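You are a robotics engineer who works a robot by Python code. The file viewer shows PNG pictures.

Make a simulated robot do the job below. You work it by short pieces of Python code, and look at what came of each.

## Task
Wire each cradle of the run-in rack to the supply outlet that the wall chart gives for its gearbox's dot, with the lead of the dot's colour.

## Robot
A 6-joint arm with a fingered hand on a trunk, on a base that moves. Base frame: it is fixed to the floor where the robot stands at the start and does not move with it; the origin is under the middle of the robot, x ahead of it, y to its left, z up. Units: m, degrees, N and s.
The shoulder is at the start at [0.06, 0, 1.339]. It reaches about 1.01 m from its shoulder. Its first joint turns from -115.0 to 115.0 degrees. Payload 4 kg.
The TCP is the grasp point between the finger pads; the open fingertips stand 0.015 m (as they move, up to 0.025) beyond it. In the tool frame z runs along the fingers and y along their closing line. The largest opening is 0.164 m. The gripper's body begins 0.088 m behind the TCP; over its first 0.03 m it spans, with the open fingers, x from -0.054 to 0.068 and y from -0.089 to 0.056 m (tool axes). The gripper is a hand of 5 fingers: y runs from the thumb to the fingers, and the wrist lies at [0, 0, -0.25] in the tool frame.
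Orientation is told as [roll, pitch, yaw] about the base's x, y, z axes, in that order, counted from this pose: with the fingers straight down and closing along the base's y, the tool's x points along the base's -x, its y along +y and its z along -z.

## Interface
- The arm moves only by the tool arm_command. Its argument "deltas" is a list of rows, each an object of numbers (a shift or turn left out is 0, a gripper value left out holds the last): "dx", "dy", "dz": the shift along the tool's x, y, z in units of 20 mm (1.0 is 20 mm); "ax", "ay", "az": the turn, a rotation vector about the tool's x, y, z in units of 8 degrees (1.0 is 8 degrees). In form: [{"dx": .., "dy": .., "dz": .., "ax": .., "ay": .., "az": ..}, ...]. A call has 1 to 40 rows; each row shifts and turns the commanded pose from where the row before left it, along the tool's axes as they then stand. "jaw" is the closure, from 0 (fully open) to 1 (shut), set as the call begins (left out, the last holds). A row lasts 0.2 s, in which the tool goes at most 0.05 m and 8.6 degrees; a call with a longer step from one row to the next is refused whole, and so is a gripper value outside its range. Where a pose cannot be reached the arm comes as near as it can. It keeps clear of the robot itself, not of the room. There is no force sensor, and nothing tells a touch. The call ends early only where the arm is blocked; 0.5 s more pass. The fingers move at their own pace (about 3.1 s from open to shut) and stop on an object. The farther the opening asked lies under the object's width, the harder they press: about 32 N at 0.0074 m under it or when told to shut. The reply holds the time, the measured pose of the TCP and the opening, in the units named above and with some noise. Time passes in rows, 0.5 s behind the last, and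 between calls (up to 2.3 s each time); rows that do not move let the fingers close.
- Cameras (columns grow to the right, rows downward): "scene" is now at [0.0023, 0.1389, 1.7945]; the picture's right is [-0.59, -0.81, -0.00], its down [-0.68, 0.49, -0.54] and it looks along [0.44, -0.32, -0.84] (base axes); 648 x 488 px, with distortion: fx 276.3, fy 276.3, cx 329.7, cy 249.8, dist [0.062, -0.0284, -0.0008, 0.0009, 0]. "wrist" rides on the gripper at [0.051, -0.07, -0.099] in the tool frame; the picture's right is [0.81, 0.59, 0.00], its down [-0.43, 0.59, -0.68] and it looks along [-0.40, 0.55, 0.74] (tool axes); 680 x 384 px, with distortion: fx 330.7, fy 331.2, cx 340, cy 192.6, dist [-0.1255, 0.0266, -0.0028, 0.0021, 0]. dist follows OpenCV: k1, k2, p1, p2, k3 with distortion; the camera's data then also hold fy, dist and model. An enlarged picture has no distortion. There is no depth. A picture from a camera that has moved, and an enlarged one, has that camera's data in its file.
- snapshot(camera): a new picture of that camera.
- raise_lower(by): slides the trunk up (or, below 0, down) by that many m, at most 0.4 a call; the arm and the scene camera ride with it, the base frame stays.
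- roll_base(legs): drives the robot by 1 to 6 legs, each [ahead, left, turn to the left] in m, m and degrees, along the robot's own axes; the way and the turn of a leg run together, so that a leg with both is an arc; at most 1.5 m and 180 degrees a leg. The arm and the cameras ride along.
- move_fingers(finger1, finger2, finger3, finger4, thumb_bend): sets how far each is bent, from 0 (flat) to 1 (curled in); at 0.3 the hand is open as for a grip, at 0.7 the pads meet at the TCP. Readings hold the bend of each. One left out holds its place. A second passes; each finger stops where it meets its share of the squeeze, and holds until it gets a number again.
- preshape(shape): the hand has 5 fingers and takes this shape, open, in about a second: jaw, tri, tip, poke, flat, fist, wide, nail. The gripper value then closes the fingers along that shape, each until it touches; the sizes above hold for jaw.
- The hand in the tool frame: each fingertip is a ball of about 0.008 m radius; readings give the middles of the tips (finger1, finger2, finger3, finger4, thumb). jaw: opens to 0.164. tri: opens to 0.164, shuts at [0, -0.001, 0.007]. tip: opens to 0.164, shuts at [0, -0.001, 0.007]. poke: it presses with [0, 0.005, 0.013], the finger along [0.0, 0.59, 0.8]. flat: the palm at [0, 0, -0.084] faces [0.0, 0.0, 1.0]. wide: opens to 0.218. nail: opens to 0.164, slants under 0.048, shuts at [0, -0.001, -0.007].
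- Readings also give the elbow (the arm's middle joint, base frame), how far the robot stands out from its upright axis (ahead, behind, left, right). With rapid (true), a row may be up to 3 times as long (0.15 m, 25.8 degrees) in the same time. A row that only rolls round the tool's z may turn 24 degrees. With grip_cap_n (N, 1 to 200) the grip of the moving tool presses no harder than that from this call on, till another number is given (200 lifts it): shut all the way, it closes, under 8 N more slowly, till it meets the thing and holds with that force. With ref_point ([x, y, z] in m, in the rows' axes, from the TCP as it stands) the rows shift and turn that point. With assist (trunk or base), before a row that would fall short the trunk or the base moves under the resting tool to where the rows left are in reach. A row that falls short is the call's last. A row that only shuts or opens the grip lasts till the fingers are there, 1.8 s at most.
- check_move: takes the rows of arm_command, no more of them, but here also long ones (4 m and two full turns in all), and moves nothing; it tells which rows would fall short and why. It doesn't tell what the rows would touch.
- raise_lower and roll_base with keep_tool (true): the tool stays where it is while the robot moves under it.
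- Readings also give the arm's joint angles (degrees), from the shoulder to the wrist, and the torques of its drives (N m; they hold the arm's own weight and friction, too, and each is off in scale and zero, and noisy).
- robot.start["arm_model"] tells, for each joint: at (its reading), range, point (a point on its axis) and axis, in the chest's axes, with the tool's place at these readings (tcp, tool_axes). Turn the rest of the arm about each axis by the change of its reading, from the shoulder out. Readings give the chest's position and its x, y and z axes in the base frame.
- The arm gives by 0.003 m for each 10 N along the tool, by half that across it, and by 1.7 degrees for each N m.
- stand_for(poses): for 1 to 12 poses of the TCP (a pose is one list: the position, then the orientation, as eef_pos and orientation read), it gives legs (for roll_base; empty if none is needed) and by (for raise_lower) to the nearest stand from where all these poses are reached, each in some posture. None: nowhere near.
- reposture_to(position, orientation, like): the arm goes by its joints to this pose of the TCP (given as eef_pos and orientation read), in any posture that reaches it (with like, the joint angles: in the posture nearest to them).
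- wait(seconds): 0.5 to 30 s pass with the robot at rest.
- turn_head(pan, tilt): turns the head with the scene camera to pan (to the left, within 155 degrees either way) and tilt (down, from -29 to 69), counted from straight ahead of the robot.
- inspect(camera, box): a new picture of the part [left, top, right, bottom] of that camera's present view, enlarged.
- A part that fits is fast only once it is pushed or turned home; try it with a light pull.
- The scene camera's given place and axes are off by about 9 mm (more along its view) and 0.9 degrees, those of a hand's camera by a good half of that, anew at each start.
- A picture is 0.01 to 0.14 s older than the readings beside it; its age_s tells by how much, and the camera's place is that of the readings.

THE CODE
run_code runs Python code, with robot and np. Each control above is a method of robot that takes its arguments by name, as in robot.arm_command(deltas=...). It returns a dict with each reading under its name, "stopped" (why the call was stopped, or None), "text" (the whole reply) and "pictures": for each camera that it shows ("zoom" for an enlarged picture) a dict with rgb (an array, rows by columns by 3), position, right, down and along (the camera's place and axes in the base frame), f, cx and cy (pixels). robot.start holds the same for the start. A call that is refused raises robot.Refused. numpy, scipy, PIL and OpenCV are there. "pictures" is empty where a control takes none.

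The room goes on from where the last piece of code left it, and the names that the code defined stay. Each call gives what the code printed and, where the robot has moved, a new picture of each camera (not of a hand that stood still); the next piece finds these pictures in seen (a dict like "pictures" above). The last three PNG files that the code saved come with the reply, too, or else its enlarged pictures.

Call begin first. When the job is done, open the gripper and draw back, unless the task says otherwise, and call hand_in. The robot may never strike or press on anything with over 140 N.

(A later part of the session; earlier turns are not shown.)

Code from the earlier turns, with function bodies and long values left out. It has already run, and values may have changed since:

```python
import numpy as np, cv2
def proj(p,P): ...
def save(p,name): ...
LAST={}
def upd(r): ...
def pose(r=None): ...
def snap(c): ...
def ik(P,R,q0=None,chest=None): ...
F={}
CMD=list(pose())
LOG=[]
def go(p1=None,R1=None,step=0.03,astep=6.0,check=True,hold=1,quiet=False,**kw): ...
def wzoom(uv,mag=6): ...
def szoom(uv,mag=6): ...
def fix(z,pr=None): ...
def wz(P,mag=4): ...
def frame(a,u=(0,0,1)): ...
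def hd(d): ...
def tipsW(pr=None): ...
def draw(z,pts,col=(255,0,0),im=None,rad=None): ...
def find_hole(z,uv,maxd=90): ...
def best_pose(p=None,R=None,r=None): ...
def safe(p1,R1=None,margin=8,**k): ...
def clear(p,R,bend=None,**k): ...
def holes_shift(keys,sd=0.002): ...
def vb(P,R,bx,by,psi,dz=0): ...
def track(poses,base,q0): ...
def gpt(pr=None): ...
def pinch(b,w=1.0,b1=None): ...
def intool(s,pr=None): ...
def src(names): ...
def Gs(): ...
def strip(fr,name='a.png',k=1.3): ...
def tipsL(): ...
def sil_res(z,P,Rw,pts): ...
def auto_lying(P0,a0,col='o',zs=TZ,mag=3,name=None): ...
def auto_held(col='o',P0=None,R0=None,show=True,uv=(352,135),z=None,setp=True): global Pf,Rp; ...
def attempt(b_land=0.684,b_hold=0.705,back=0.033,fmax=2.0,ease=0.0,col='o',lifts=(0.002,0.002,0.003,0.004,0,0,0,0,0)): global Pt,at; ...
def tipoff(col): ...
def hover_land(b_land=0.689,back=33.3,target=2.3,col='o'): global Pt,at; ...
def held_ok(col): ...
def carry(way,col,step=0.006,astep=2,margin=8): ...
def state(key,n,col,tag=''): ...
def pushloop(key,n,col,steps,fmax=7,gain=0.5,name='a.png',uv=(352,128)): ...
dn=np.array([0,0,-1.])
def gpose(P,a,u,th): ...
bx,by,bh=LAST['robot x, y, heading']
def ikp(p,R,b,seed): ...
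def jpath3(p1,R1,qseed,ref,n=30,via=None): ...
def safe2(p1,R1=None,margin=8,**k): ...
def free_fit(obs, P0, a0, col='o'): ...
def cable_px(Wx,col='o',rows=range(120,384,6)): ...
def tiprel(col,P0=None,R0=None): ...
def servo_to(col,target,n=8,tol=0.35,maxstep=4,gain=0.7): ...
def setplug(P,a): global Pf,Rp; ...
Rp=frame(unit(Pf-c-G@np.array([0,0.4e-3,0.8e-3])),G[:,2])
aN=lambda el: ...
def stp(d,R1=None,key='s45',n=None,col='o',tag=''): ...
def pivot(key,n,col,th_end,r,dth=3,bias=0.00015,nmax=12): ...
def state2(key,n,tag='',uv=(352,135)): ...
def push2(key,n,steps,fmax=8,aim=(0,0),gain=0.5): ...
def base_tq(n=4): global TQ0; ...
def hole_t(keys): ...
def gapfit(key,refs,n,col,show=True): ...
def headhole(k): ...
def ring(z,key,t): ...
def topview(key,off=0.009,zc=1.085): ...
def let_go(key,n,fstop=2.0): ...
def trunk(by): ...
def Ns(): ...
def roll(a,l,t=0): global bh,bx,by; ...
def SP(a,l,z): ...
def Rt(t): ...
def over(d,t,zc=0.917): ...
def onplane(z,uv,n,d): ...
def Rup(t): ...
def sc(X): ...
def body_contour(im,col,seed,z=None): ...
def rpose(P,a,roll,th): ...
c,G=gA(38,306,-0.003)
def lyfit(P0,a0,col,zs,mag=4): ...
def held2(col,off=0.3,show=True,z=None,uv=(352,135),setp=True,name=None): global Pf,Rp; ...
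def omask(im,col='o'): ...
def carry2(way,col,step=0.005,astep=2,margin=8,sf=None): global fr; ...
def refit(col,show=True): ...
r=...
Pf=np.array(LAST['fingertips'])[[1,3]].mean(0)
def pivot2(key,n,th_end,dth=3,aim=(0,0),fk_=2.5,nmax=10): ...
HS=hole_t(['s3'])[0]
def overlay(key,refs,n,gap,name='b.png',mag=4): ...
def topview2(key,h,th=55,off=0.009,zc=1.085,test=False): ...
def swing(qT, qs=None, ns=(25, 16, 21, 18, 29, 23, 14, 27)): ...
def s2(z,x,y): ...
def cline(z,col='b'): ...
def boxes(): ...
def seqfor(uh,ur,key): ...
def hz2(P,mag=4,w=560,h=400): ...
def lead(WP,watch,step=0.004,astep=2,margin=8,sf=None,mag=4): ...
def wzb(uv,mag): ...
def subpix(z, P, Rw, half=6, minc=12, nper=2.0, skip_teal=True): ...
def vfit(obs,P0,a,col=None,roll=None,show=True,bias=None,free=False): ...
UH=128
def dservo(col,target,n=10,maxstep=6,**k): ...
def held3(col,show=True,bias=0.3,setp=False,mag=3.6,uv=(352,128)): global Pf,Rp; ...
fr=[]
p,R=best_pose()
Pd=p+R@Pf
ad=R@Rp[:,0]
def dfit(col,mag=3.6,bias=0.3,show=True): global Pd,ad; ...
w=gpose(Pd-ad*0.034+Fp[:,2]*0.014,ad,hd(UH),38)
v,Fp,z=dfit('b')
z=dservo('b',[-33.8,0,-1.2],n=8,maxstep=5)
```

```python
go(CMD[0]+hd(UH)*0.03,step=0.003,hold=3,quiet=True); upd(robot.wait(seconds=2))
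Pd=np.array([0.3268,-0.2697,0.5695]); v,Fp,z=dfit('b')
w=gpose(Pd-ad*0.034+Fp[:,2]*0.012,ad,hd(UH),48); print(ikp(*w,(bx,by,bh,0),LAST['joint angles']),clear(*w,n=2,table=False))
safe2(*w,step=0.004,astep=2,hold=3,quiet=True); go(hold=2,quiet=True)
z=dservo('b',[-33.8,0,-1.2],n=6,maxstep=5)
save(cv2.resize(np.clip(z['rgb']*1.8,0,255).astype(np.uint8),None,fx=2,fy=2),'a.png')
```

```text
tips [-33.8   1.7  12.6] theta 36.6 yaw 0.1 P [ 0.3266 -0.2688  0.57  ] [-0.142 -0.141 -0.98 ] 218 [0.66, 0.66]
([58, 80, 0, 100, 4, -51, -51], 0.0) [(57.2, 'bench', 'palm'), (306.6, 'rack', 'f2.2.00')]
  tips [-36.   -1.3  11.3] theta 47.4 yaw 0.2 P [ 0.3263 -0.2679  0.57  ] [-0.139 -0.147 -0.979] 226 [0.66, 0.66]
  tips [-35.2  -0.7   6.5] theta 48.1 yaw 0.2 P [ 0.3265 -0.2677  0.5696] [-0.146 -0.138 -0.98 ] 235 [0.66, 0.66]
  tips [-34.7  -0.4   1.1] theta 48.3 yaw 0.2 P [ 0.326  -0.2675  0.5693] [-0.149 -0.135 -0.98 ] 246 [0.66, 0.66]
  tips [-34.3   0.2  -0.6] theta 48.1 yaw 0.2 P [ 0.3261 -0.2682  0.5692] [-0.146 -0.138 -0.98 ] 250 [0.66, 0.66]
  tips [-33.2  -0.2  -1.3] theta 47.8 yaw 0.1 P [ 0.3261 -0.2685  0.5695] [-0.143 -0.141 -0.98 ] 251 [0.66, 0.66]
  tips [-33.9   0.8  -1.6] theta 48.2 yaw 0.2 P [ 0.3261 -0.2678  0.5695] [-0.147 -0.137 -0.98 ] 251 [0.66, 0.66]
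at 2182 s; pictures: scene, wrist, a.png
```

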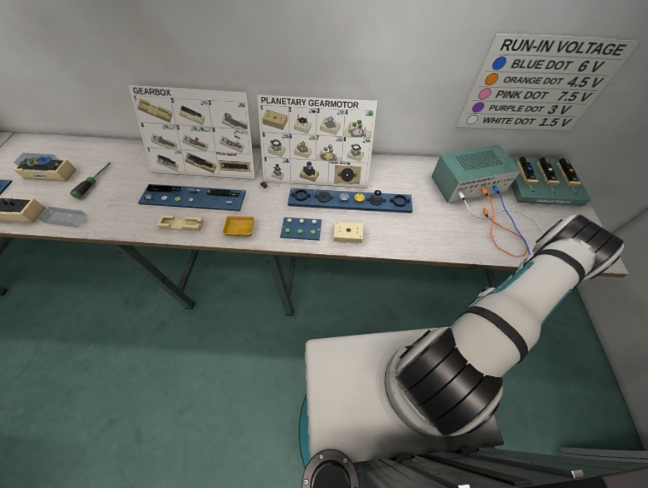

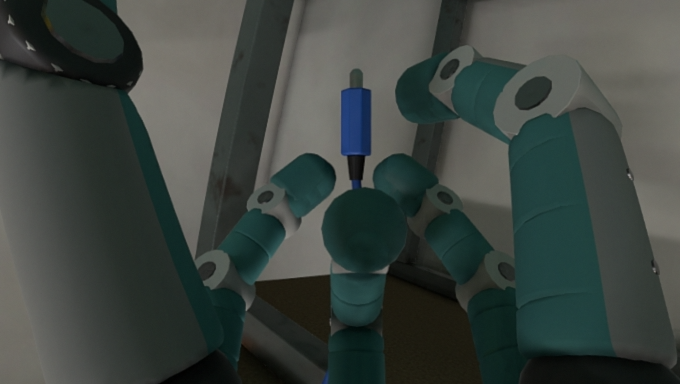

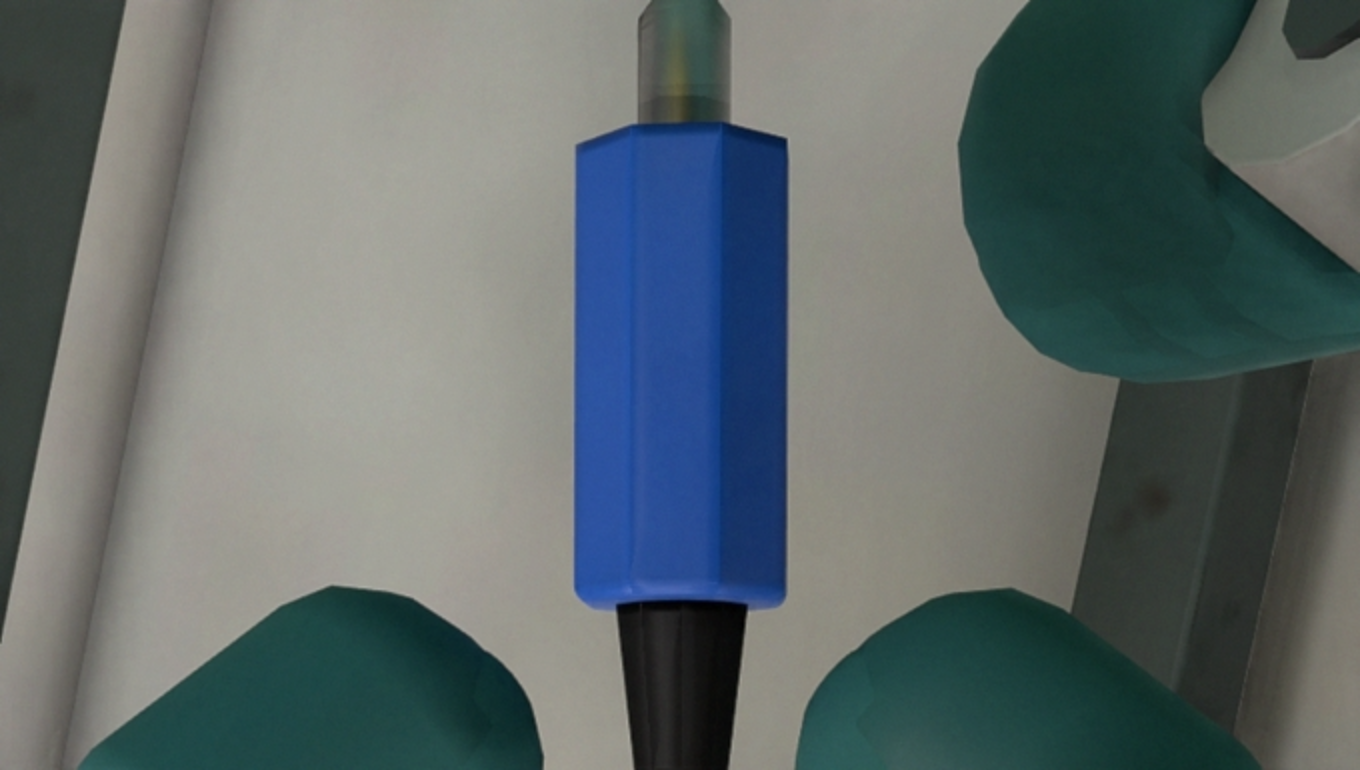

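```python
pinch(0.68,0.5); print(tipsL().round(1).tolist())
z=dservo('b',[-32.9,0,-0.5],n=4)
setplug(Pd,ad); fr=[]
fr.append(held3('b')['rgb'][:,170:510])
pinch(0.708,0)
for i in range(3):
    fr.append(held3('b',setp=True)['rgb'][:,170:510]); print(tipsL().round(1).tolist()); go(hold=1,quiet=True,check=False)
strip([np.clip(f*1.8,0,255).astype(np.uint8) for f in fr],k=1.1)
```

```text
[[-0.3, -11.6, -1.4], [-1.4, 12.1, 0.5]]
  tips [-33.7   0.7  -0.4] theta 48.2 yaw 0.2 P [ 0.3259 -0.2684  0.5696] [-0.148 -0.137 -0.979] 251 [0.68, 0.68]
  tips [-33.5  -0.1   0.3] theta 48.3 yaw 0.2 P [ 0.3258 -0.2694  0.5691] [-0.15  -0.136 -0.979] 251 [0.68, 0.68]
  tips [-32.2  -0.1  -0.9] theta 47.5 yaw 0.2 P [ 0.3255 -0.269   0.5703] [-0.14  -0.147 -0.979] 251 [0.68, 0.68]
  tips [-33.2   0.1  -0.1] theta 48.2 yaw 0.2 P [ 0.3256 -0.2693  0.5694] [-0.147 -0.137 -0.98 ] 251 [0.68, 0.68]
  held3: front [31.8  0.2  5.5] theta 48.0 yaw 0.2 tips [[-32.9, -11.7, -1.2], [-33.5, 11.9, 0.9]] 253
  held3: front [33.7 -1.3  5.2] theta 48.4 yaw -3.8 tips [[-33.1, -9.4, 0.3], [-34.6, 8.5, -0.1]] 244
[[0.5, -8.4, -0.5], [0.3, 9.5, -1.1]]
  held3: front [33.7 -1.1  4.6] theta 48.0 yaw -3.0 tips [[-33.1, -9.1, 0.6], [-34.4, 8.8, 0.2]] 244
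[[0.5, -8.4, -0.5], [0.3, 9.5, -1.1]]
  held3: front [33.7 -1.1  4.6] theta 48.0 yaw -3.0 tips [[-33.1, -9.1, 0.6], [-34.4, 8.8, 0.2]] 244
[[0.5, -8.4, -0.5], [0.3, 9.5, -1.1]]
at 2188 s; pictures: scene, wrist, a.png
```

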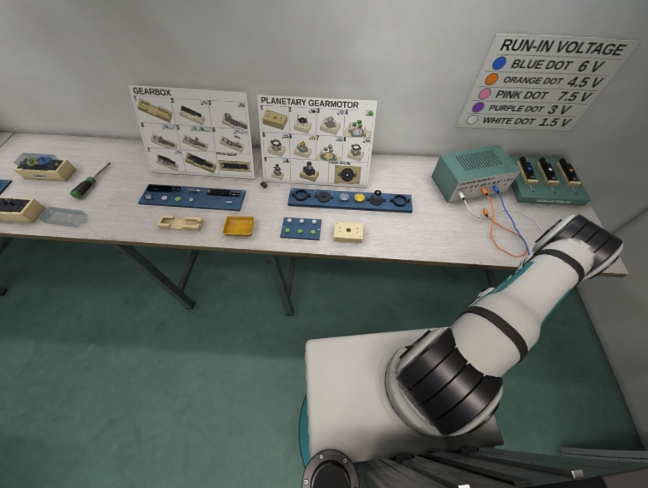

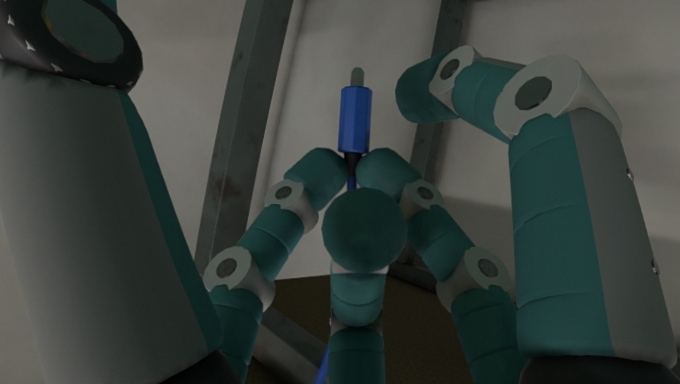

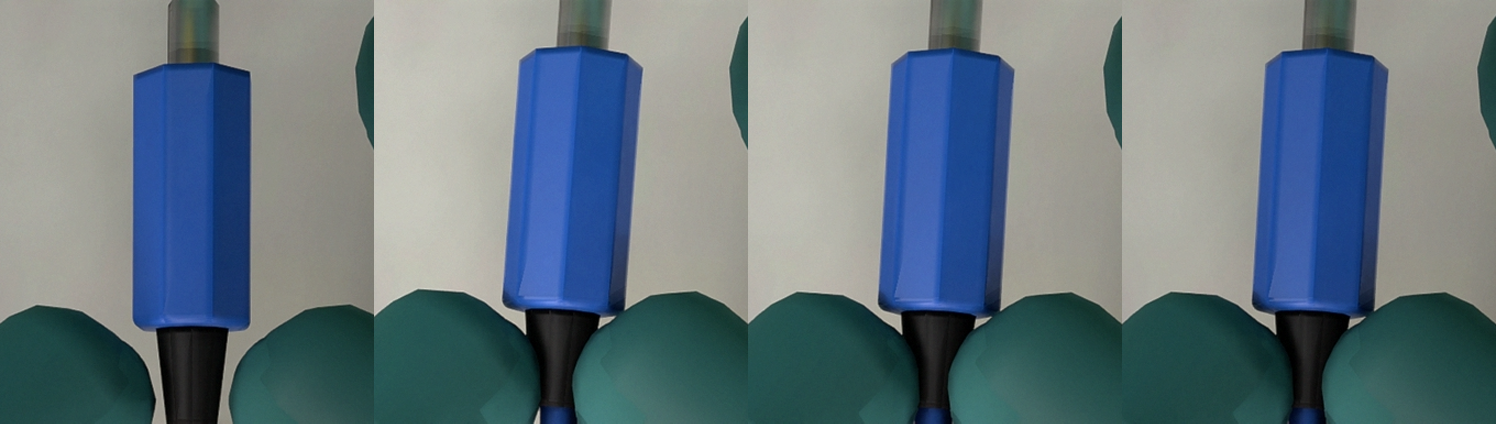

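```python
for b_ in ((0.0,-0.10,0.2,0),(-0.03,-0.05,0.2,-0.05),(0.0,-0.10,0.2,-0.1)):
    for key in ('rL','rR'):
        L=[gpose(F[key]+[0,0,0.035],dn,hd(165),th) for th in (42,33,18)]
        q,e=ik(*vb(*L[0],*b_),np.array([25,40,0,90,0,20,-60.])); print(b_,key,track(L,b_,q))
for th in (42,36,30,18): print(th,clear(*gpose(F['rL']+[0,0,0.034],dn,hd(165),th),n=4))
def carry3(way,col,step=0.005,astep=2,margin=8,sf=None):
    global fr
    fr=[]
    for w in way:
        (sf or safe2)(*w,step=step,astep=astep,hold=1,margin=margin,quiet=True); T0=Pf-Rp[:,0]*0.034; z_=held3(col,setp=True); fr.append(np.clip(z_['rgb'][:,170:510]*1.3,0,255).astype(np.uint8))
        if np.linalg.norm(Pf-Rp[:,0]*0.034-T0)>0.003: print('HOLD CHANGED'); break
    strip(fr,k=0.9)
carry3([gpose(P_,dn,hd(h),48) for P_,h in (([0.30,-0.25,0.63],126),([0.275,-0.225,0.72],124),([0.265,-0.215,0.81],122),([0.27,-0.215,0.90],122))],'b'); print(LAST['joint angles'])
```

```text
(0.0, -0.1, 0.2, 0) rL [([32, 39, 0, 112, -44, -16, -6], 0.0), ([31, 39, 0, 106, -108, -9, 59], 0.0), ([30, 42, 0, 95, -164, -26, 115], 2.45)]
(0.0, -0.1, 0.2, 0) rR [([46, 46, 0, 97, 92, 20, -152], 0.0), ([44, 47, 0, 91, 51, 20, -111], 0.0), ([42, 51, 0, 78, 14, 36, -73], 0.0)]
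(-0.03, -0.05, 0.2, -0.05) rL [([34, 38, 0, 102, 94, 13, -144], 0.0), ([34, 39, 0, 96, 37, 16, -87], 0.0), ([32, 44, 0, 82, 8, 37, -58], 0.0)]
(-0.03, -0.05, 0.2, -0.05) rR [([47, 48, 0, 84, 64, 23, -123], 0.0), ([46, 49, 0, 77, 35, 29, -94], 0.0), ([43, 56, 0, 60, 11, 48, -70], 0.0)]
(0.0, -0.1, 0.2, -0.1) rL [([32, 26, 0, 113, 92, 11, -140], 0.0), ([31, 27, 0, 107, 32, 16, -80], 0.0), ([29, 32, 0, 94, 7, 37, -55], 0.0)]
(0.0, -0.1, 0.2, -0.1) rR [([46, 35, 0, 98, 67, 22, -125], 0.0), ([44, 37, 0, 91, 36, 27, -94], 0.0), ([42, 42, 0, 77, 11, 45, -70], 0.0)]
42 [(4.1, 'rack', 'f1.3.00'), (12.4, 'bench', 'th.3.00'), (12.4, 'table', 'th.3.00'), (24.2, 'cradlerL', 'f2.3.00')]
36 [(6.7, 'rack', 'f1.3.00'), (21.2, 'bench', 'th.3.00'), (21.2, 'table', 'th.3.00'), (24.2, 'cradlerL', 'f2.3.00')]
30 [(9.6, 'rack', 'f1.3.00'), (24.2, 'cradlerL', 'f2.3.00'), (30.6, 'bench', 'th.3.00'), (30.6, 'table', 'th.3.00')]
18 [(15.7, 'rack', 'f1.3.00'), (24.2, 'cradlerL', 'f2.3.00'), (33.2, 'supply', 'f2.1.00'), (35.6, 'gearrL', 'f2.2.50')]
  held3: front [34.  -0.2  3.2] theta 45.7 yaw -1.4 tips [[-33.5, -9.0, 0.8], [-34.3, 8.9, 0.2]] 244
  held3: front [33.4 -0.3  6. ] theta 50.3 yaw -1.6 tips [[-33.3, -9.0, 0.6], [-34.2, 8.9, 0.1]] 248
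  held3: front [32.6 -0.2  8.6] theta 53.4 yaw -1.5 tips [[-33.1, -9.1, -0.3], [-34.0, 8.9, -0.7]] 254
  held3: front [32.3 -0.3  9.9] theta 56.8 yaw -1.6 tips [[-33.2, -9.0, 0.3], [-34.2, 8.9, -0.1]] 252
[63.3, 25.2, 0.0, 138.8, -6.8, -32.0, -33.2]
at 2203 s; pictures: scene, wrist, a.png
```

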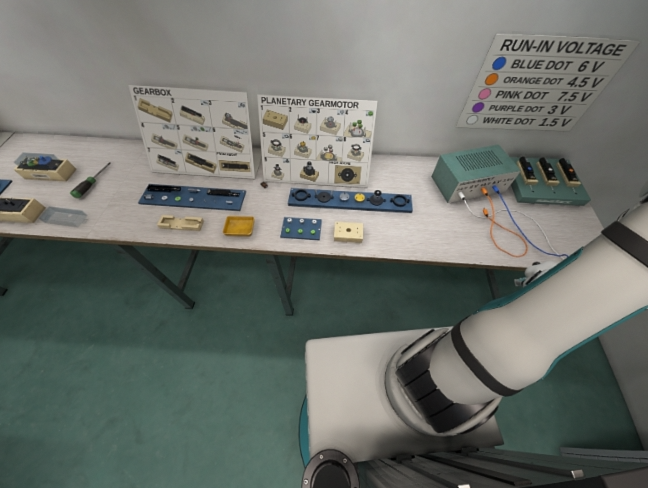

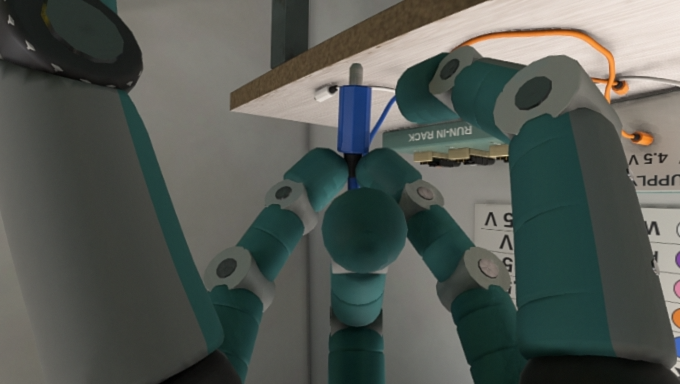

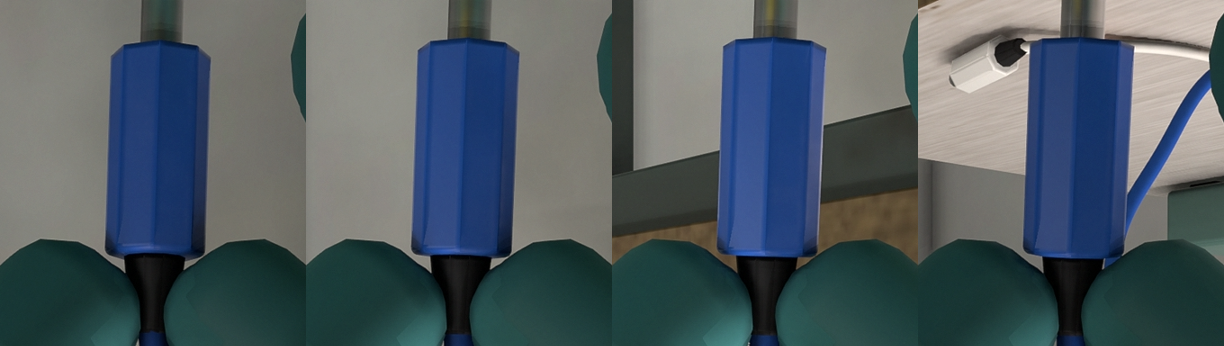

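```python
p,R=gpose([0.32,-0.24,0.93],dn,hd(122),12); qT,e=ik(p,R,np.array([58,25,0,115,0,25,-36.])); print(qT,e)
swing(qT,ns=(29,27,25,33,23,21,31)); held3('b',setp=True)
carry3([gpose(P_,dn,hd(h),th) for P_,h,th in (([0.38,-0.2,0.94],130,14),([0.44,-0.12,0.94],140,14))],'b'); print(LAST['joint angles'])
for b_ in ((-0.06,-0.03,0.2,-0.12),(-0.04,-0.03,0.2,-0.16)):
    for key,uh in (('rL',152),('rM',147),('rR',142)):
        L=[gpose(F[key]+[0,0,0.035],dn,hd(uh),th) for th in (45,33,18)]
        q,e=ik(*vb(*L[0],*b_),np.array([25,40,0,90,0,20,-40.])); print(b_,key,track(L,b_,q))
```

```text
[ 58.7  28.8   0.  106.    0.2  33.2 -36.6] 0.0
[ 63.9  25.8   0.  138.5   0.  -32.4 -33.1] [ 63.9  28.8   0.  106.    0.   33.2 -36.6] (99.5, 'bench', 'f1.3.00')
[63.8, 28.4, 0.0, 106.3, 0.5, 33.4, -36.3] [2.1 1.8 0.6] [ 0.3 -0.3 -0.6]
  held3: front [32.2 -0.1  9.8] theta 57.5 yaw -1.4 tips [[-33.1, -9.1, 0.8], [-34.0, 8.8, 0.4]] 252
  held3: front [33.4 -0.8  6.2] theta 50.9 yaw -2.6 tips [[-33.1, -9.1, 0.7], [-34.3, 8.8, 0.3]] 248
  held3: front [33.2 -1.1  6.9] theta 51.8 yaw -3.2 tips [[-33.0, -9.2, 0.5], [-34.4, 8.7, 0.2]] 250
[41.4, 24.9, 0.0, 110.3, 0.7, 30.8, -37.4]
(-0.06, -0.03, 0.2, -0.12) rL [([31, 34, 0, 98, 34, 3, -72], 0.0), ([30, 37, 0, 88, 3, 22, -41], 0.0), ([30, 44, 0, 71, 1, 47, -39], 0.0)]
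(-0.06, -0.03, 0.2, -0.12) rM [([36, 38, 0, 92, 20, 6, -58], 0.0), ([36, 41, 0, 81, 3, 25, -41], 0.0), ([36, 50, 0, 61, 1, 51, -39], 0.0)]
(-0.06, -0.03, 0.2, -0.12) rR [([41, 43, 0, 83, 11, 9, -49], 0.0), ([40, 47, 0, 71, 3, 30, -40], 0.0), ([40, 58, 0, 47, 1, 58, -38], 0.0)]
(-0.04, -0.03, 0.2, -0.16) rL [([32, 28, 0, 101, 24, 6, -62], 0.0), ([32, 31, 0, 91, 4, 25, -43], 0.0), ([31, 39, 0, 74, 1, 49, -40], 0.0)]
(-0.04, -0.03, 0.2, -0.16) rM [([37, 32, 0, 95, 19, 9, -57], 0.0), ([37, 36, 0, 84, 4, 28, -43], 0.0), ([37, 44, 0, 65, 1, 53, -40], 0.0)]
(-0.04, -0.03, 0.2, -0.16) rR [([42, 37, 0, 86, 13, 12, -51], 0.0), ([42, 41, 0, 74, 4, 32, -42], 0.0), ([41, 52, 0, 51, 1, 59, -40], 0.0)]
at 2220 s; pictures: scene, wrist, a.png
```

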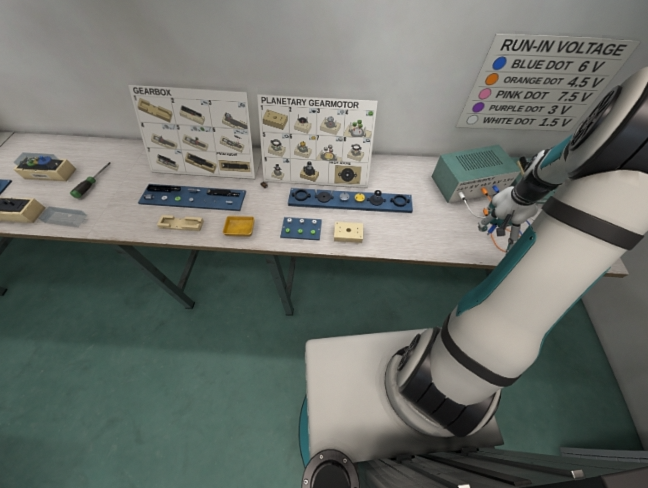

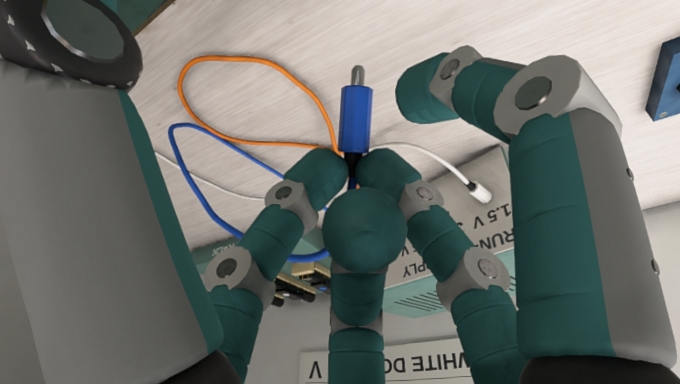

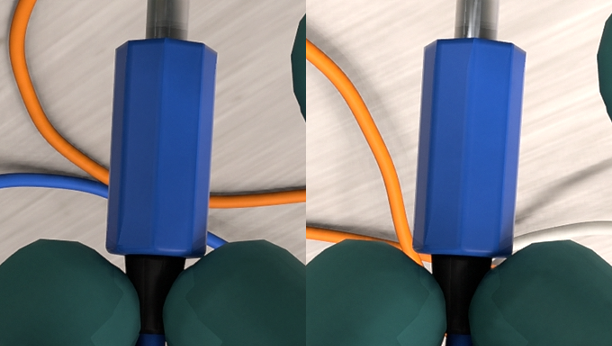

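```python
roll(0.003,-0.278); held3('b',setp=True)
r=upd(robot.raise_lower(by=-0.16,keep_tool=True)); print(r['stopped']); upd(robot.wait(seconds=0.5)); CMD[:]=pose(); LOG.clear(); go(hold=2); go(hold=2,quiet=True); go(hold=2,quiet=True)
held3('b',setp=True); print(LAST['chest position'],LAST['elbow'])
r=upd(robot.turn_head(pan=-25,tilt=50))
```

```text
None
-0.0371 -0.0257 0.1 [0.4418, -0.394, 0.9492]
Traceback (most recent call last):
  File "code332", line 1, in <module>
    roll(0.003,-0.278); held3('b',setp=True)
                        ~~~~~^^^^^^^^^^^^^^^
  File "code326", line 3, in held3
    z=intool(fix(wzoom(uv,mag))); P,Rw,C=vfit([z],Pf,Rp[:,0],col,bias=bias,show=False,free=True); a=Rw[:,0]
             ~~~^^^^^^^^^^^^^^^
  File "code20", line 12, in fix
    p,R=pr or best_pose(); z=dict(z); C=R@MR
              ~~~~~~~~~^^
  File "code47", line 6, in best_pose
    pm,Rm=pose(); return CMD[0]+w@np.array(offs),Rot.from_matrix([CMD[1],Rm]).mean([.3,.7]).as_matrix()
                                ~^~~~~~~~~~~~~~~
ValueError: matmul: Input operand 1 has a mismatch in its core dimension 0, with gufunc signature (n?,k),(k,m?)->(n?,m?) (size 0 is different from 3)
at 2224 s; pictures: scene, wrist, 4204_zoom.png
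```

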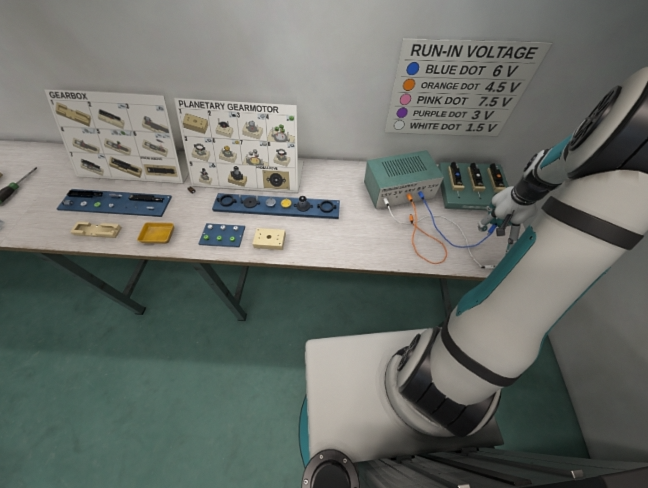

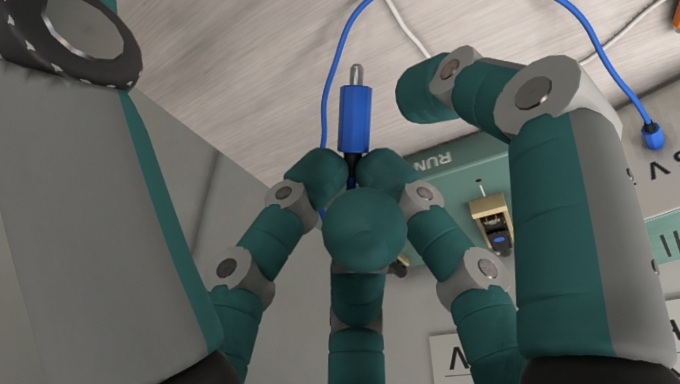

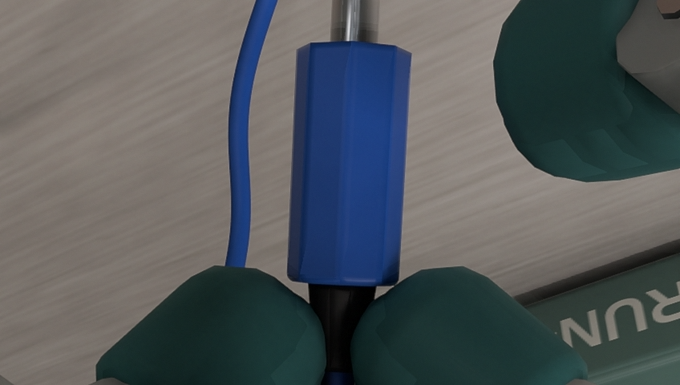

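```python
def settle(n=3):
    for i in range(n): go(hold=1,quiet=True,check=False)
r=upd(robot.raise_lower(by=-0.16,keep_tool=True)); print(r['stopped']); upd(robot.wait(seconds=0.5)); CMD[:]=pose(); LOG.clear(); settle()
held3('b',setp=True); print(LAST['chest position'],LAST['elbow'],LAST['joint angles'],gpt())
r=upd(robot.turn_head(pan=-22,tilt=48))
S=snap('scene'); s=szoom(proj(S,np.array([0.55,-0.36,0.85])),2.6); save(cv2.resize(s['rgb'],None,fx=2,fy=2,interpolation=cv2.INTER_CUBIC),'a.png')
```

```text
None
  held3: front [32.6 -0.6  8.9] theta 55.1 yaw -2.2 tips [[-33.1, -9.1, 0.3], [-34.2, 8.8, -0.0]] 254
[-0.0375, -0.0283, 0.9881] [0.1049, -0.0993, 1.3255] [41.5, 12.3, 0.0, 102.4, 0.5, 51.4, -37.2] [ 0.443  -0.3974  0.9425]
at 2230 s; pictures: scene, wrist, a.png
```

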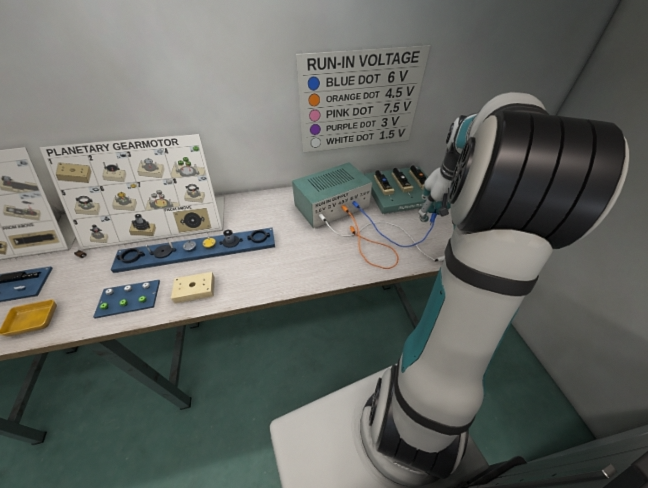

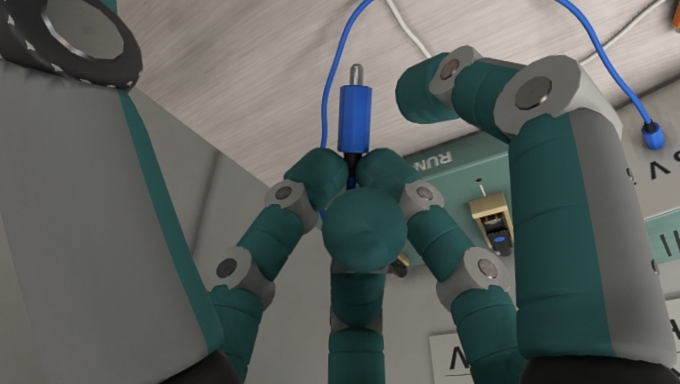

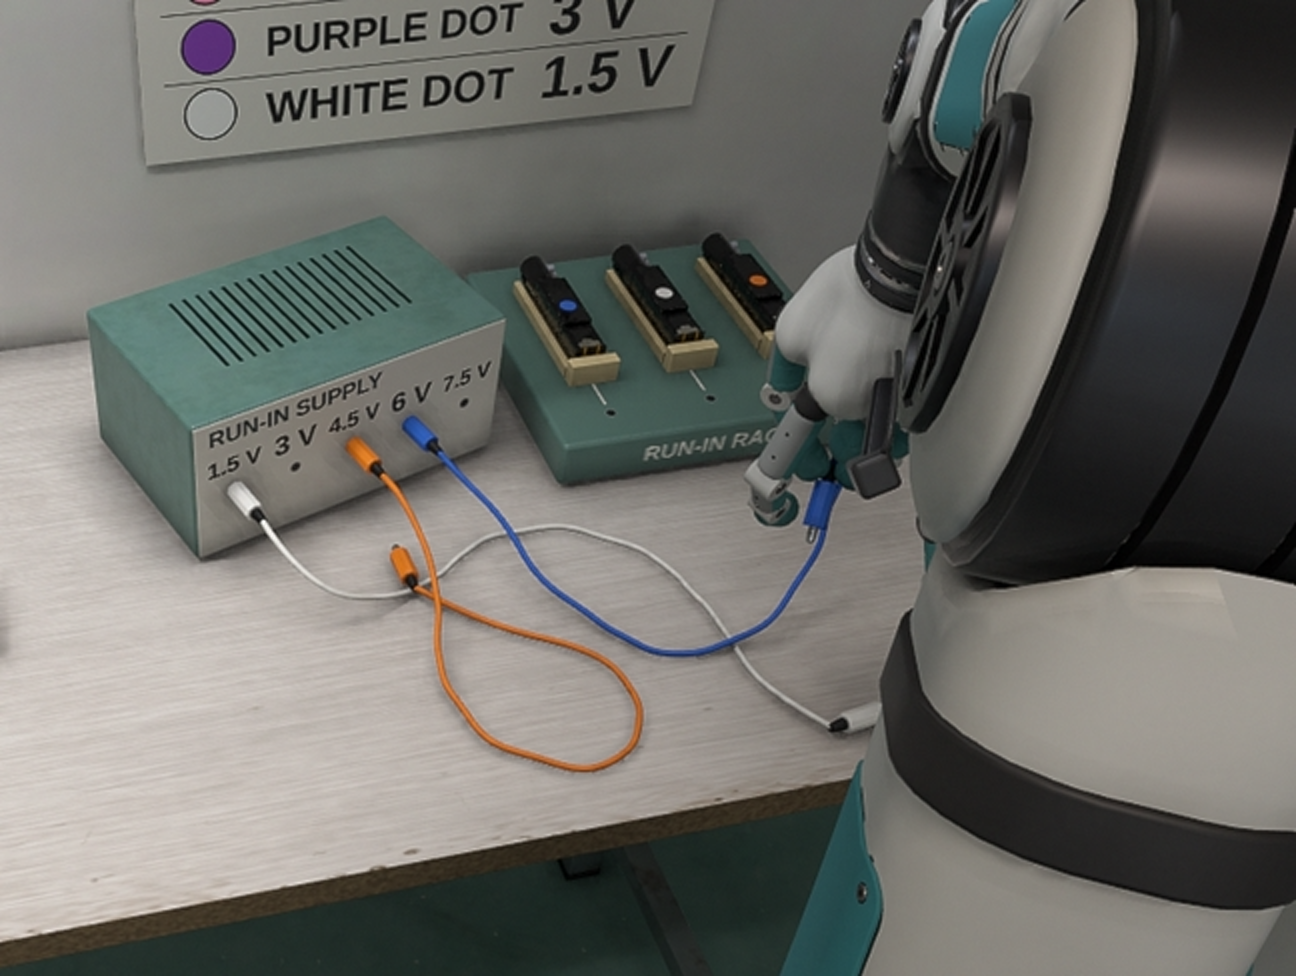

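```python
HL=F['rL']; UR=152
def nosepose(tip,uh,th):
    # hand at nominal angle th to the vertical, with the pin's tip at 'tip'
    R=gpose([0,0,0],dn,hd(uh),th)[1]; return np.array(tip)-R@(Pf+Rp[:,0]*0.009),R
way=[nosepose([0.52,-0.40,0.93],146,22),nosepose(HL+[-0.03,0,0.085],UR,28),nosepose(HL+[0,0,0.045],UR,34)]
for w,t in zip(way,track(way,(bx,by,bh,0),LAST['joint angles'])): print(t,clear(*w,n=2))
carry3(way,'b',sf=safe); print(LAST['joint angles'])
S=snap('scene'); s=szoom(proj(S,np.array([0.60,-0.39,0.87])),3.5); save(cv2.resize(s['rgb'],None,fx=2,fy=2,interpolation=cv2.INTER_CUBIC),'b.png')
```

```text
([37, 19, 0, 91, 2, 48, -40], 0.0) [(135.5, 'rack', 'f2.3.00'), (135.9, 'bench', 'th.3.00')]
([33, 27, 0, 82, 3, 43, -43], 0.0) [(79.1, 'supply', 'f1.3.00'), (87.4, 'gearrL', 'f2.3.00')]
([31, 30, 0, 86, 4, 31, -42], 0.0) [(41.3, 'gearrL', 'f2.3.00'), (49.4, 'supply', 'f1.2.50')]
  held3: front [32.6 -0.7  9.1] theta 55.9 yaw -2.4 tips [[-33.2, -9.1, 0.6], [-34.3, 8.8, 0.3]] 250
  held3: front [32.  -0.7 10.6] theta 57.4 yaw -2.8 tips [[-32.9, -9.3, -0.2], [-34.3, 8.6, -0.4]] 252
  held3: front [32.5 -0.8  9.8] theta 57.7 yaw -2.7 tips [[-33.1, -9.2, 0.9], [-34.4, 8.7, 0.7]] 252
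[31.3, 29.9, 0.0, 85.6, 3.8, 30.6, -42.2]
at 2241 s; pictures: scene, wrist, a.png, b.png
```

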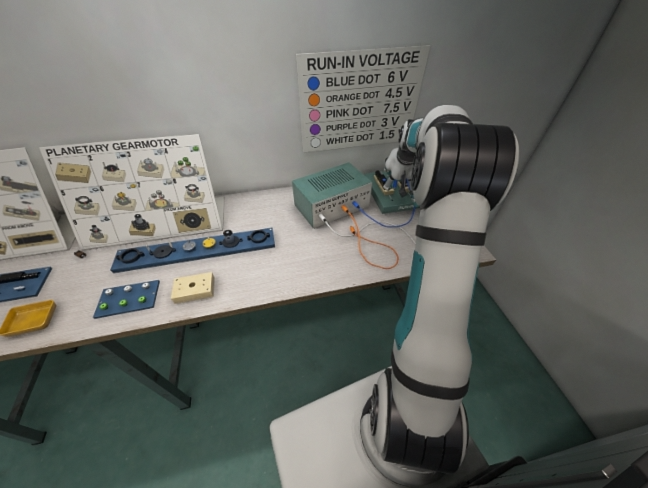

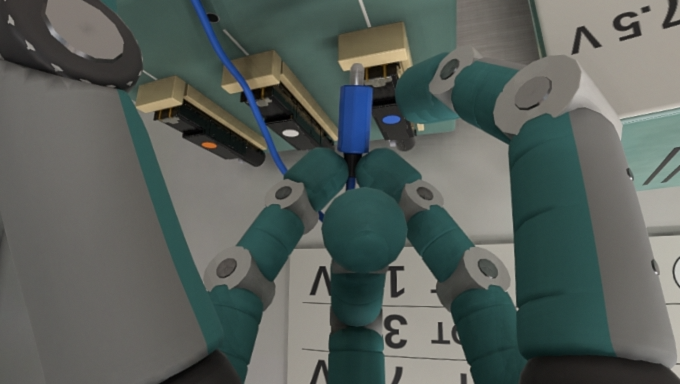

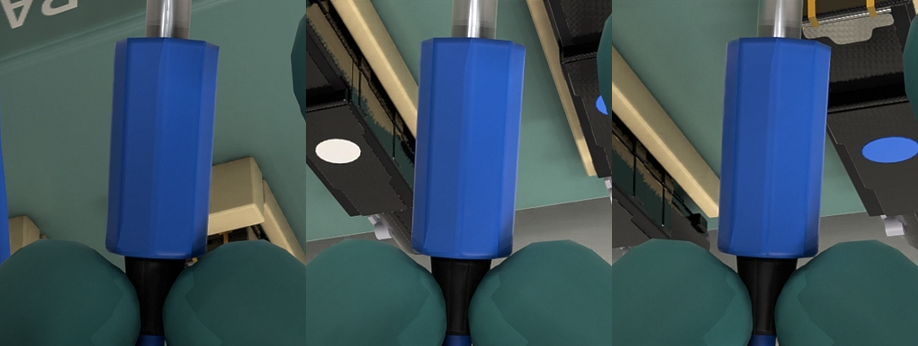

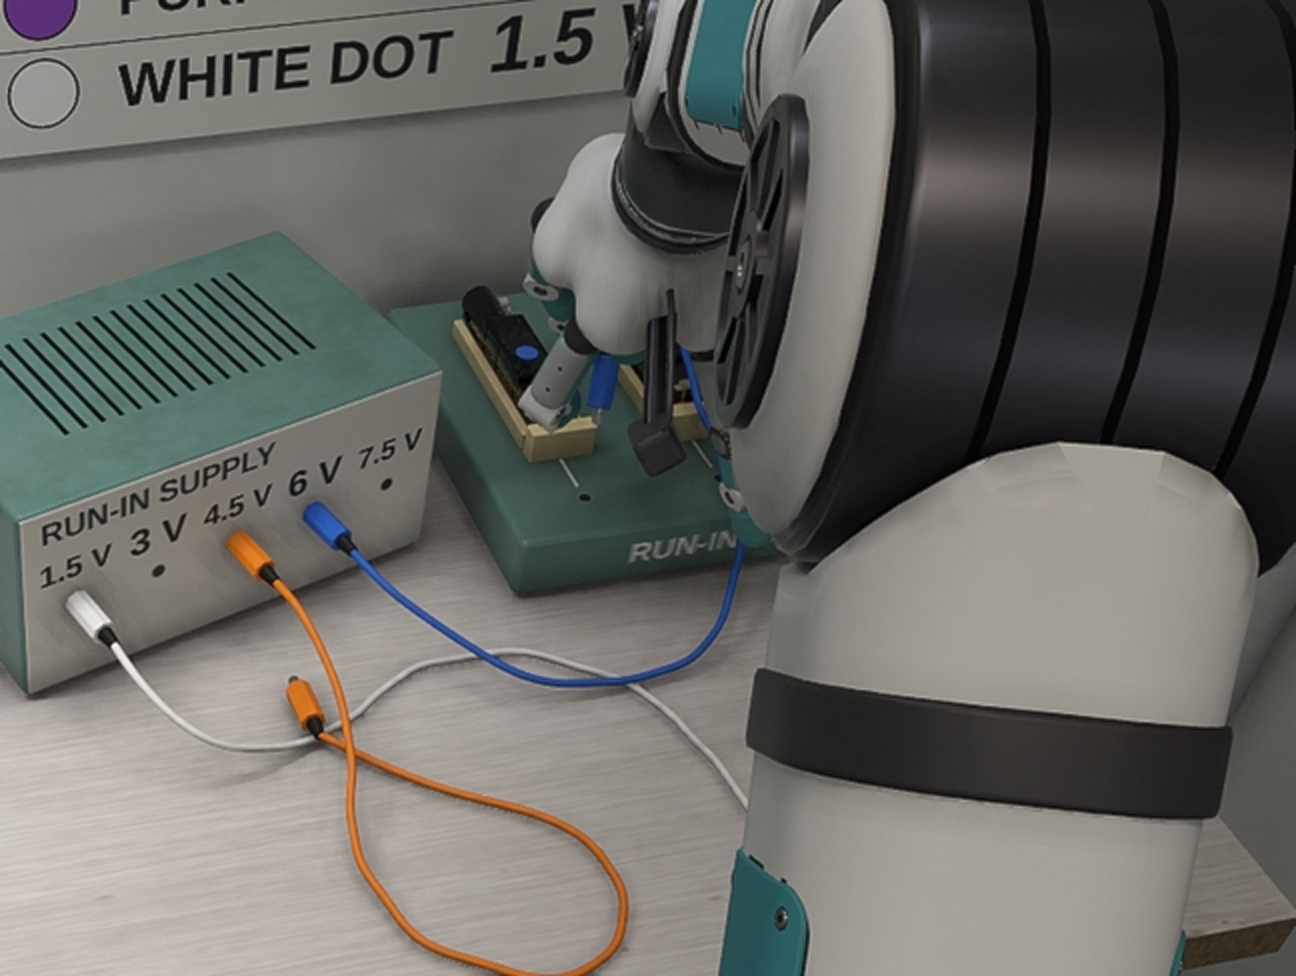

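```python
carry3([nosepose(HL+[0,0,0.014],UR,38)],'b',step=0.004,sf=safe); settle(2); print(LAST['joint angles'],clear(*CMD,n=3))
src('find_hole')
pr=best_pose(); w=fix(snap('wrist'),pr); ims=[]
for k_ in ('rL','rM'):
    z=fix(wzoom(proj(w,F[k_]),6),pr); b_=find_hole(z,proj(z,F[k_]),70); print(k_,proj(z,F[k_]),b_); ims.append(draw(z,[F[k_]]))
save(np.hstack(ims),'a.png')
S=snap('scene'); s=szoom(proj(S,HL+[0,0,0.02]),6); save(cv2.resize(s['rgb'][120:370,200:450],None,fx=4,fy=4,interpolation=cv2.INTER_CUBIC),'b.png')
```

```text
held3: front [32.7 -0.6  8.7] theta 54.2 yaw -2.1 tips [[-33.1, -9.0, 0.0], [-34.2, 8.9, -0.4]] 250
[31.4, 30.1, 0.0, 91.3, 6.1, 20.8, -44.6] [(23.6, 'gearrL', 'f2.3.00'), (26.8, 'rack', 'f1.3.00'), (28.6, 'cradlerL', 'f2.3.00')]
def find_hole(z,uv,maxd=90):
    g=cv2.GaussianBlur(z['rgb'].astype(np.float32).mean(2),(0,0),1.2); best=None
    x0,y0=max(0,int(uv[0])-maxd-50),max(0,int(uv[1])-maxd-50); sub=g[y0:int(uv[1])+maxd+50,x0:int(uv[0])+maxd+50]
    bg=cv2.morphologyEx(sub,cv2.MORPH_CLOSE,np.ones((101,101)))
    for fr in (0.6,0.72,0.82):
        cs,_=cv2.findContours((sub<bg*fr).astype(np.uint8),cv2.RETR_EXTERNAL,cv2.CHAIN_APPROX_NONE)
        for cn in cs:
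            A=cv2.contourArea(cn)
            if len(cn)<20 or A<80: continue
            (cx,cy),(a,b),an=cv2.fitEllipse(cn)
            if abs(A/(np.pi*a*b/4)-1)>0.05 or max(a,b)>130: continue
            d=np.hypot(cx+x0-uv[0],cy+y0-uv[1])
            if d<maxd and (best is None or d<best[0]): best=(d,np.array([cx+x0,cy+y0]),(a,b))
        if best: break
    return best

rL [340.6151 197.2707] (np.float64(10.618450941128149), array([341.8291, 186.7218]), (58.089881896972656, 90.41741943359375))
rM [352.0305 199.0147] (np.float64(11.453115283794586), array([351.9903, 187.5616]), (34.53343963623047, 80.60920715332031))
at 2244 s; pictures: scene, wrist, a.png, b.png
```

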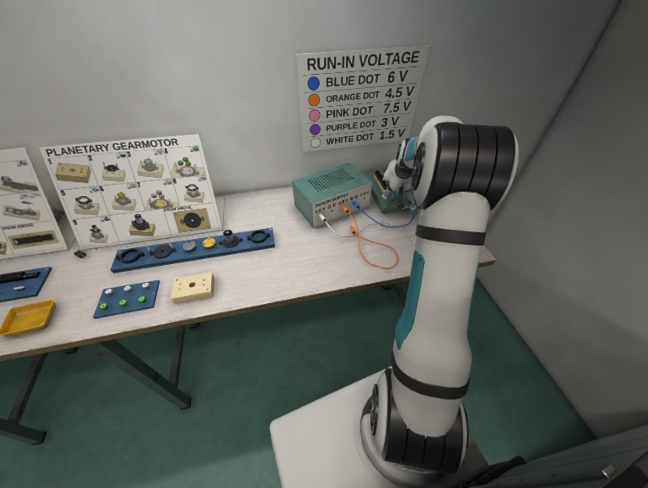

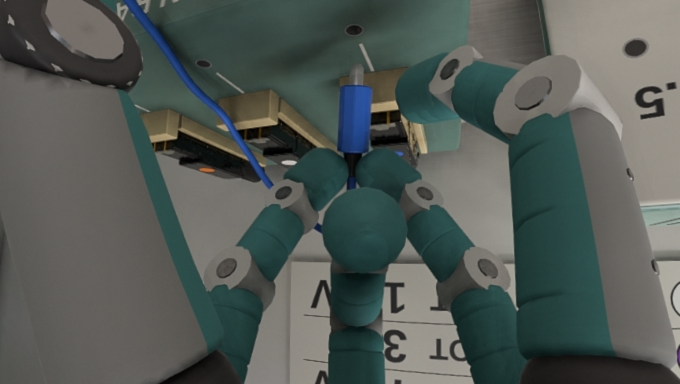

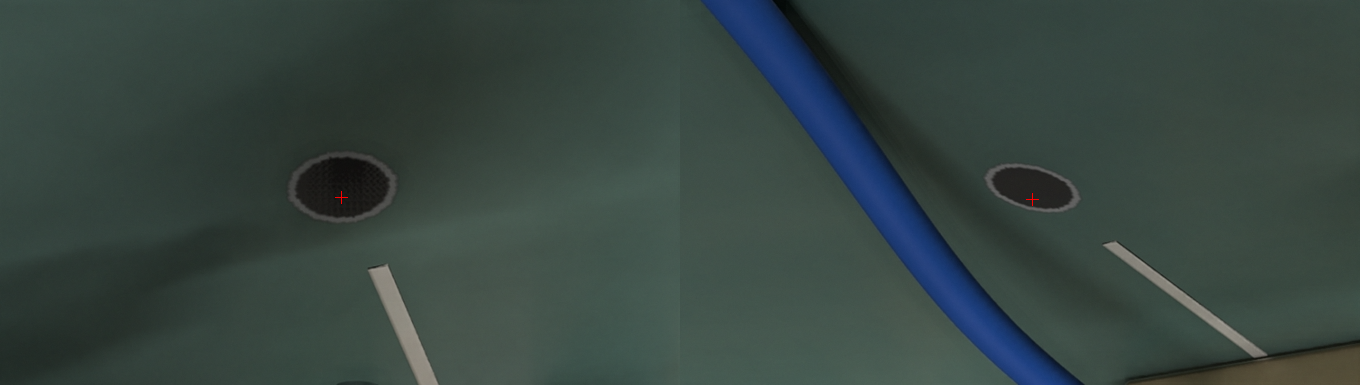

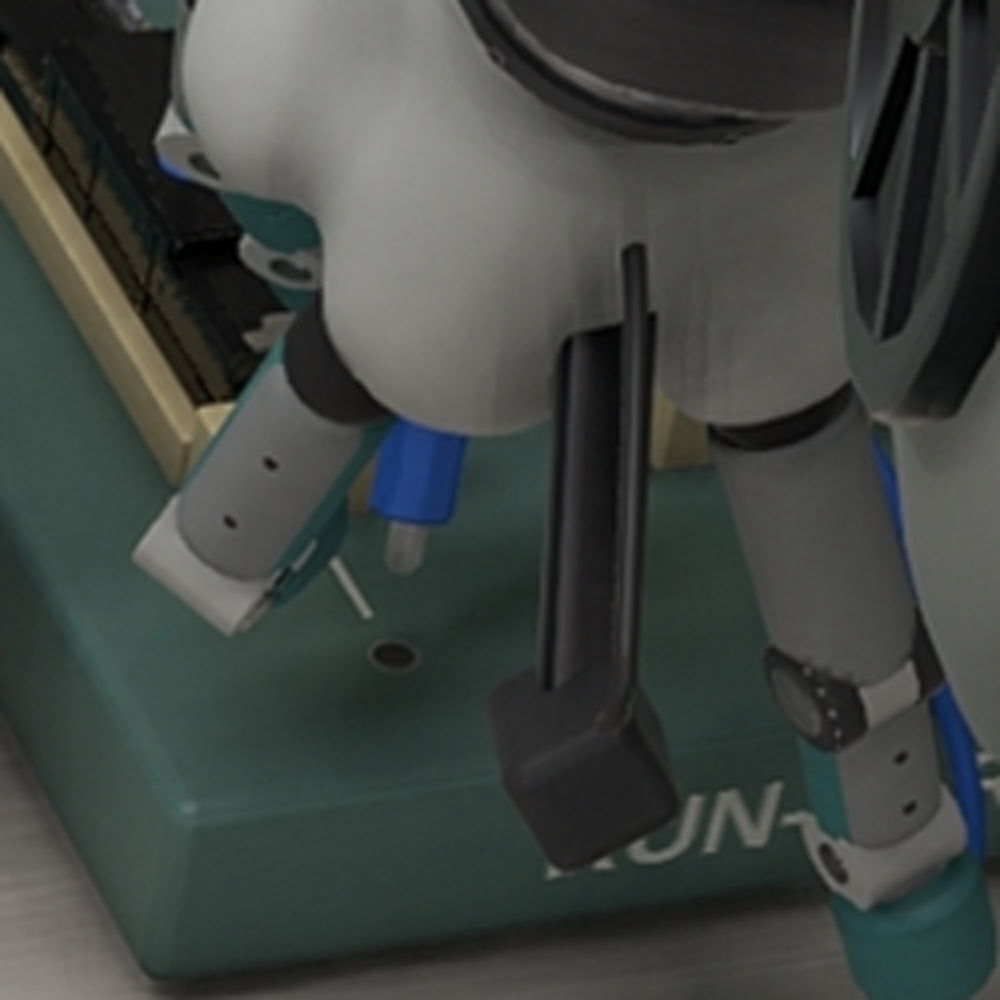

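```python
def align2(key,keys,n,col,gap):
    global HS
    held3(col,setp=True); t=holes_shift(keys); HS=t; Hh=F[key]+t; p,R=best_pose(); P=p+R@Pf; a=R@Rp[:,0]
    ball=P+a*0.0066; e=Hh-ball; al=e@n; lat=e-al*n; al-=0.0026
    print('tilt',np.degrees(np.arccos(a@n)).round(1),'gap',round(al*1000,2),'lat',(lat*1000).round(2))
    if gap is not None: go(CMD[0]+lat*0.9+n*(al-gap),step=0.002,hold=2,quiet=True,check=False); settle(1)
def look2c(key,name='a.png'):
    z=wz(F[key]+HS+[0,0,0.012],5); S=snap('scene'); s=szoom(proj(S,F[key]),6); u=proj(s,F[key]).astype(int)
    q=s['rgb'][u[1]-55:u[1]+41,u[0]-48:u[0]+48]; q=cv2.resize(np.clip(q*1.6,0,255).astype(np.uint8),(768,768),interpolation=cv2.INTER_CUBIC)
    save(np.hstack([cv2.resize(np.clip(z['rgb'][:,150:530]*1.5,0,255).astype(np.uint8),None,fx=2,fy=2,interpolation=cv2.INTER_CUBIC),q]),name)
KR=['rL','rM']
align2('rL',KR,dn,'b',0.007); align2('rL',KR,dn,'b',0.003); align2('rL',KR,dn,'b',0.002); align2('rL',KR,dn,'b',None)
look2c('rL')
```

```text
held3: front [32.6 -0.6  8.7] theta 53.4 yaw -2.2 tips [[-33.1, -9.1, -0.4], [-34.2, 8.8, -0.8]] 252
n 2 shift [-0.15  0.14 -0.8 ] res [-0.4 -2.1  0.6  2.6] sd [0.12 0.1  0.11]
tilt 15.7 gap 13.35 lat [-4.6   0.99  0.  ]
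  held3: front [32.7 -0.5  8.9] theta 56.6 yaw -1.9 tips [[-33.3, -9.0, 1.3], [-34.3, 8.9, 1.0]] 249
n 2 shift [-1.17 -0.01 -1.24] res [-0.4 -1.9  0.5  2.4] sd [0.13 0.1  0.1 ]
tilt 18.9 gap 6.99 lat [0.11 0.06 0.  ]
  held3: front [32.5 -0.6  9.5] theta 58.1 yaw -1.9 tips [[-33.2, -9.0, 1.6], [-34.3, 8.9, 1.3]] 250
n 2 shift [-0.56  0.48 -0.65] res [-0.4 -2.2  0.5  2.7] sd [0.13 0.1  0.1 ]
tilt 20.4 gap 3.26 lat [ 0.64 -0.59  0.  ]
  held3: front [32.5 -0.5  9.6] theta 58.0 yaw -1.8 tips [[-33.2, -8.9, 1.4], [-34.3, 9.0, 1.1]] 252
n 1 shift [ 0.12  0.66 -0.96] res [-0.  0.] sd [1.12 1.43 0.84]
tilt 20.2 gap 2.42 lat [ 0.7  -0.19  0.  ]
Traceback (most recent call last):
  File "code336", line 13, in <module>
    look2c('rL')
    ~~~~~~^^^^^^
  File "code336", line 10, in look2c
    save(np.hstack([cv2.resize(np.clip(z['rgb'][:,150:530]*1.5,0,255).astype(np.uint8),None,fx=2,fy=2,interpolation=cv2.INTER_CUBIC),q]),name)
         ~~~~~~~~~^^^^^^^^^^^^^^^^^^^^^^^^^^^^^^^^^^^^^^^^^^^^^^^^^^^^^^^^^^^^^^^^^^^^^^^^^^^^^^^^^^^^^^^^^^^^^^^^^^^^^^^^^^^^^^^^^^^^^^
ValueError: all the input array dimensions except for the concatenation axis must match exactly, but along dimension 0, the array at index 0 has size 770 and the array at index 1 has size 768
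at 2248 s; pictures: scene, wrist, 4260_zoom.png, 4262_zoom.png, 4264_zoom.png
```

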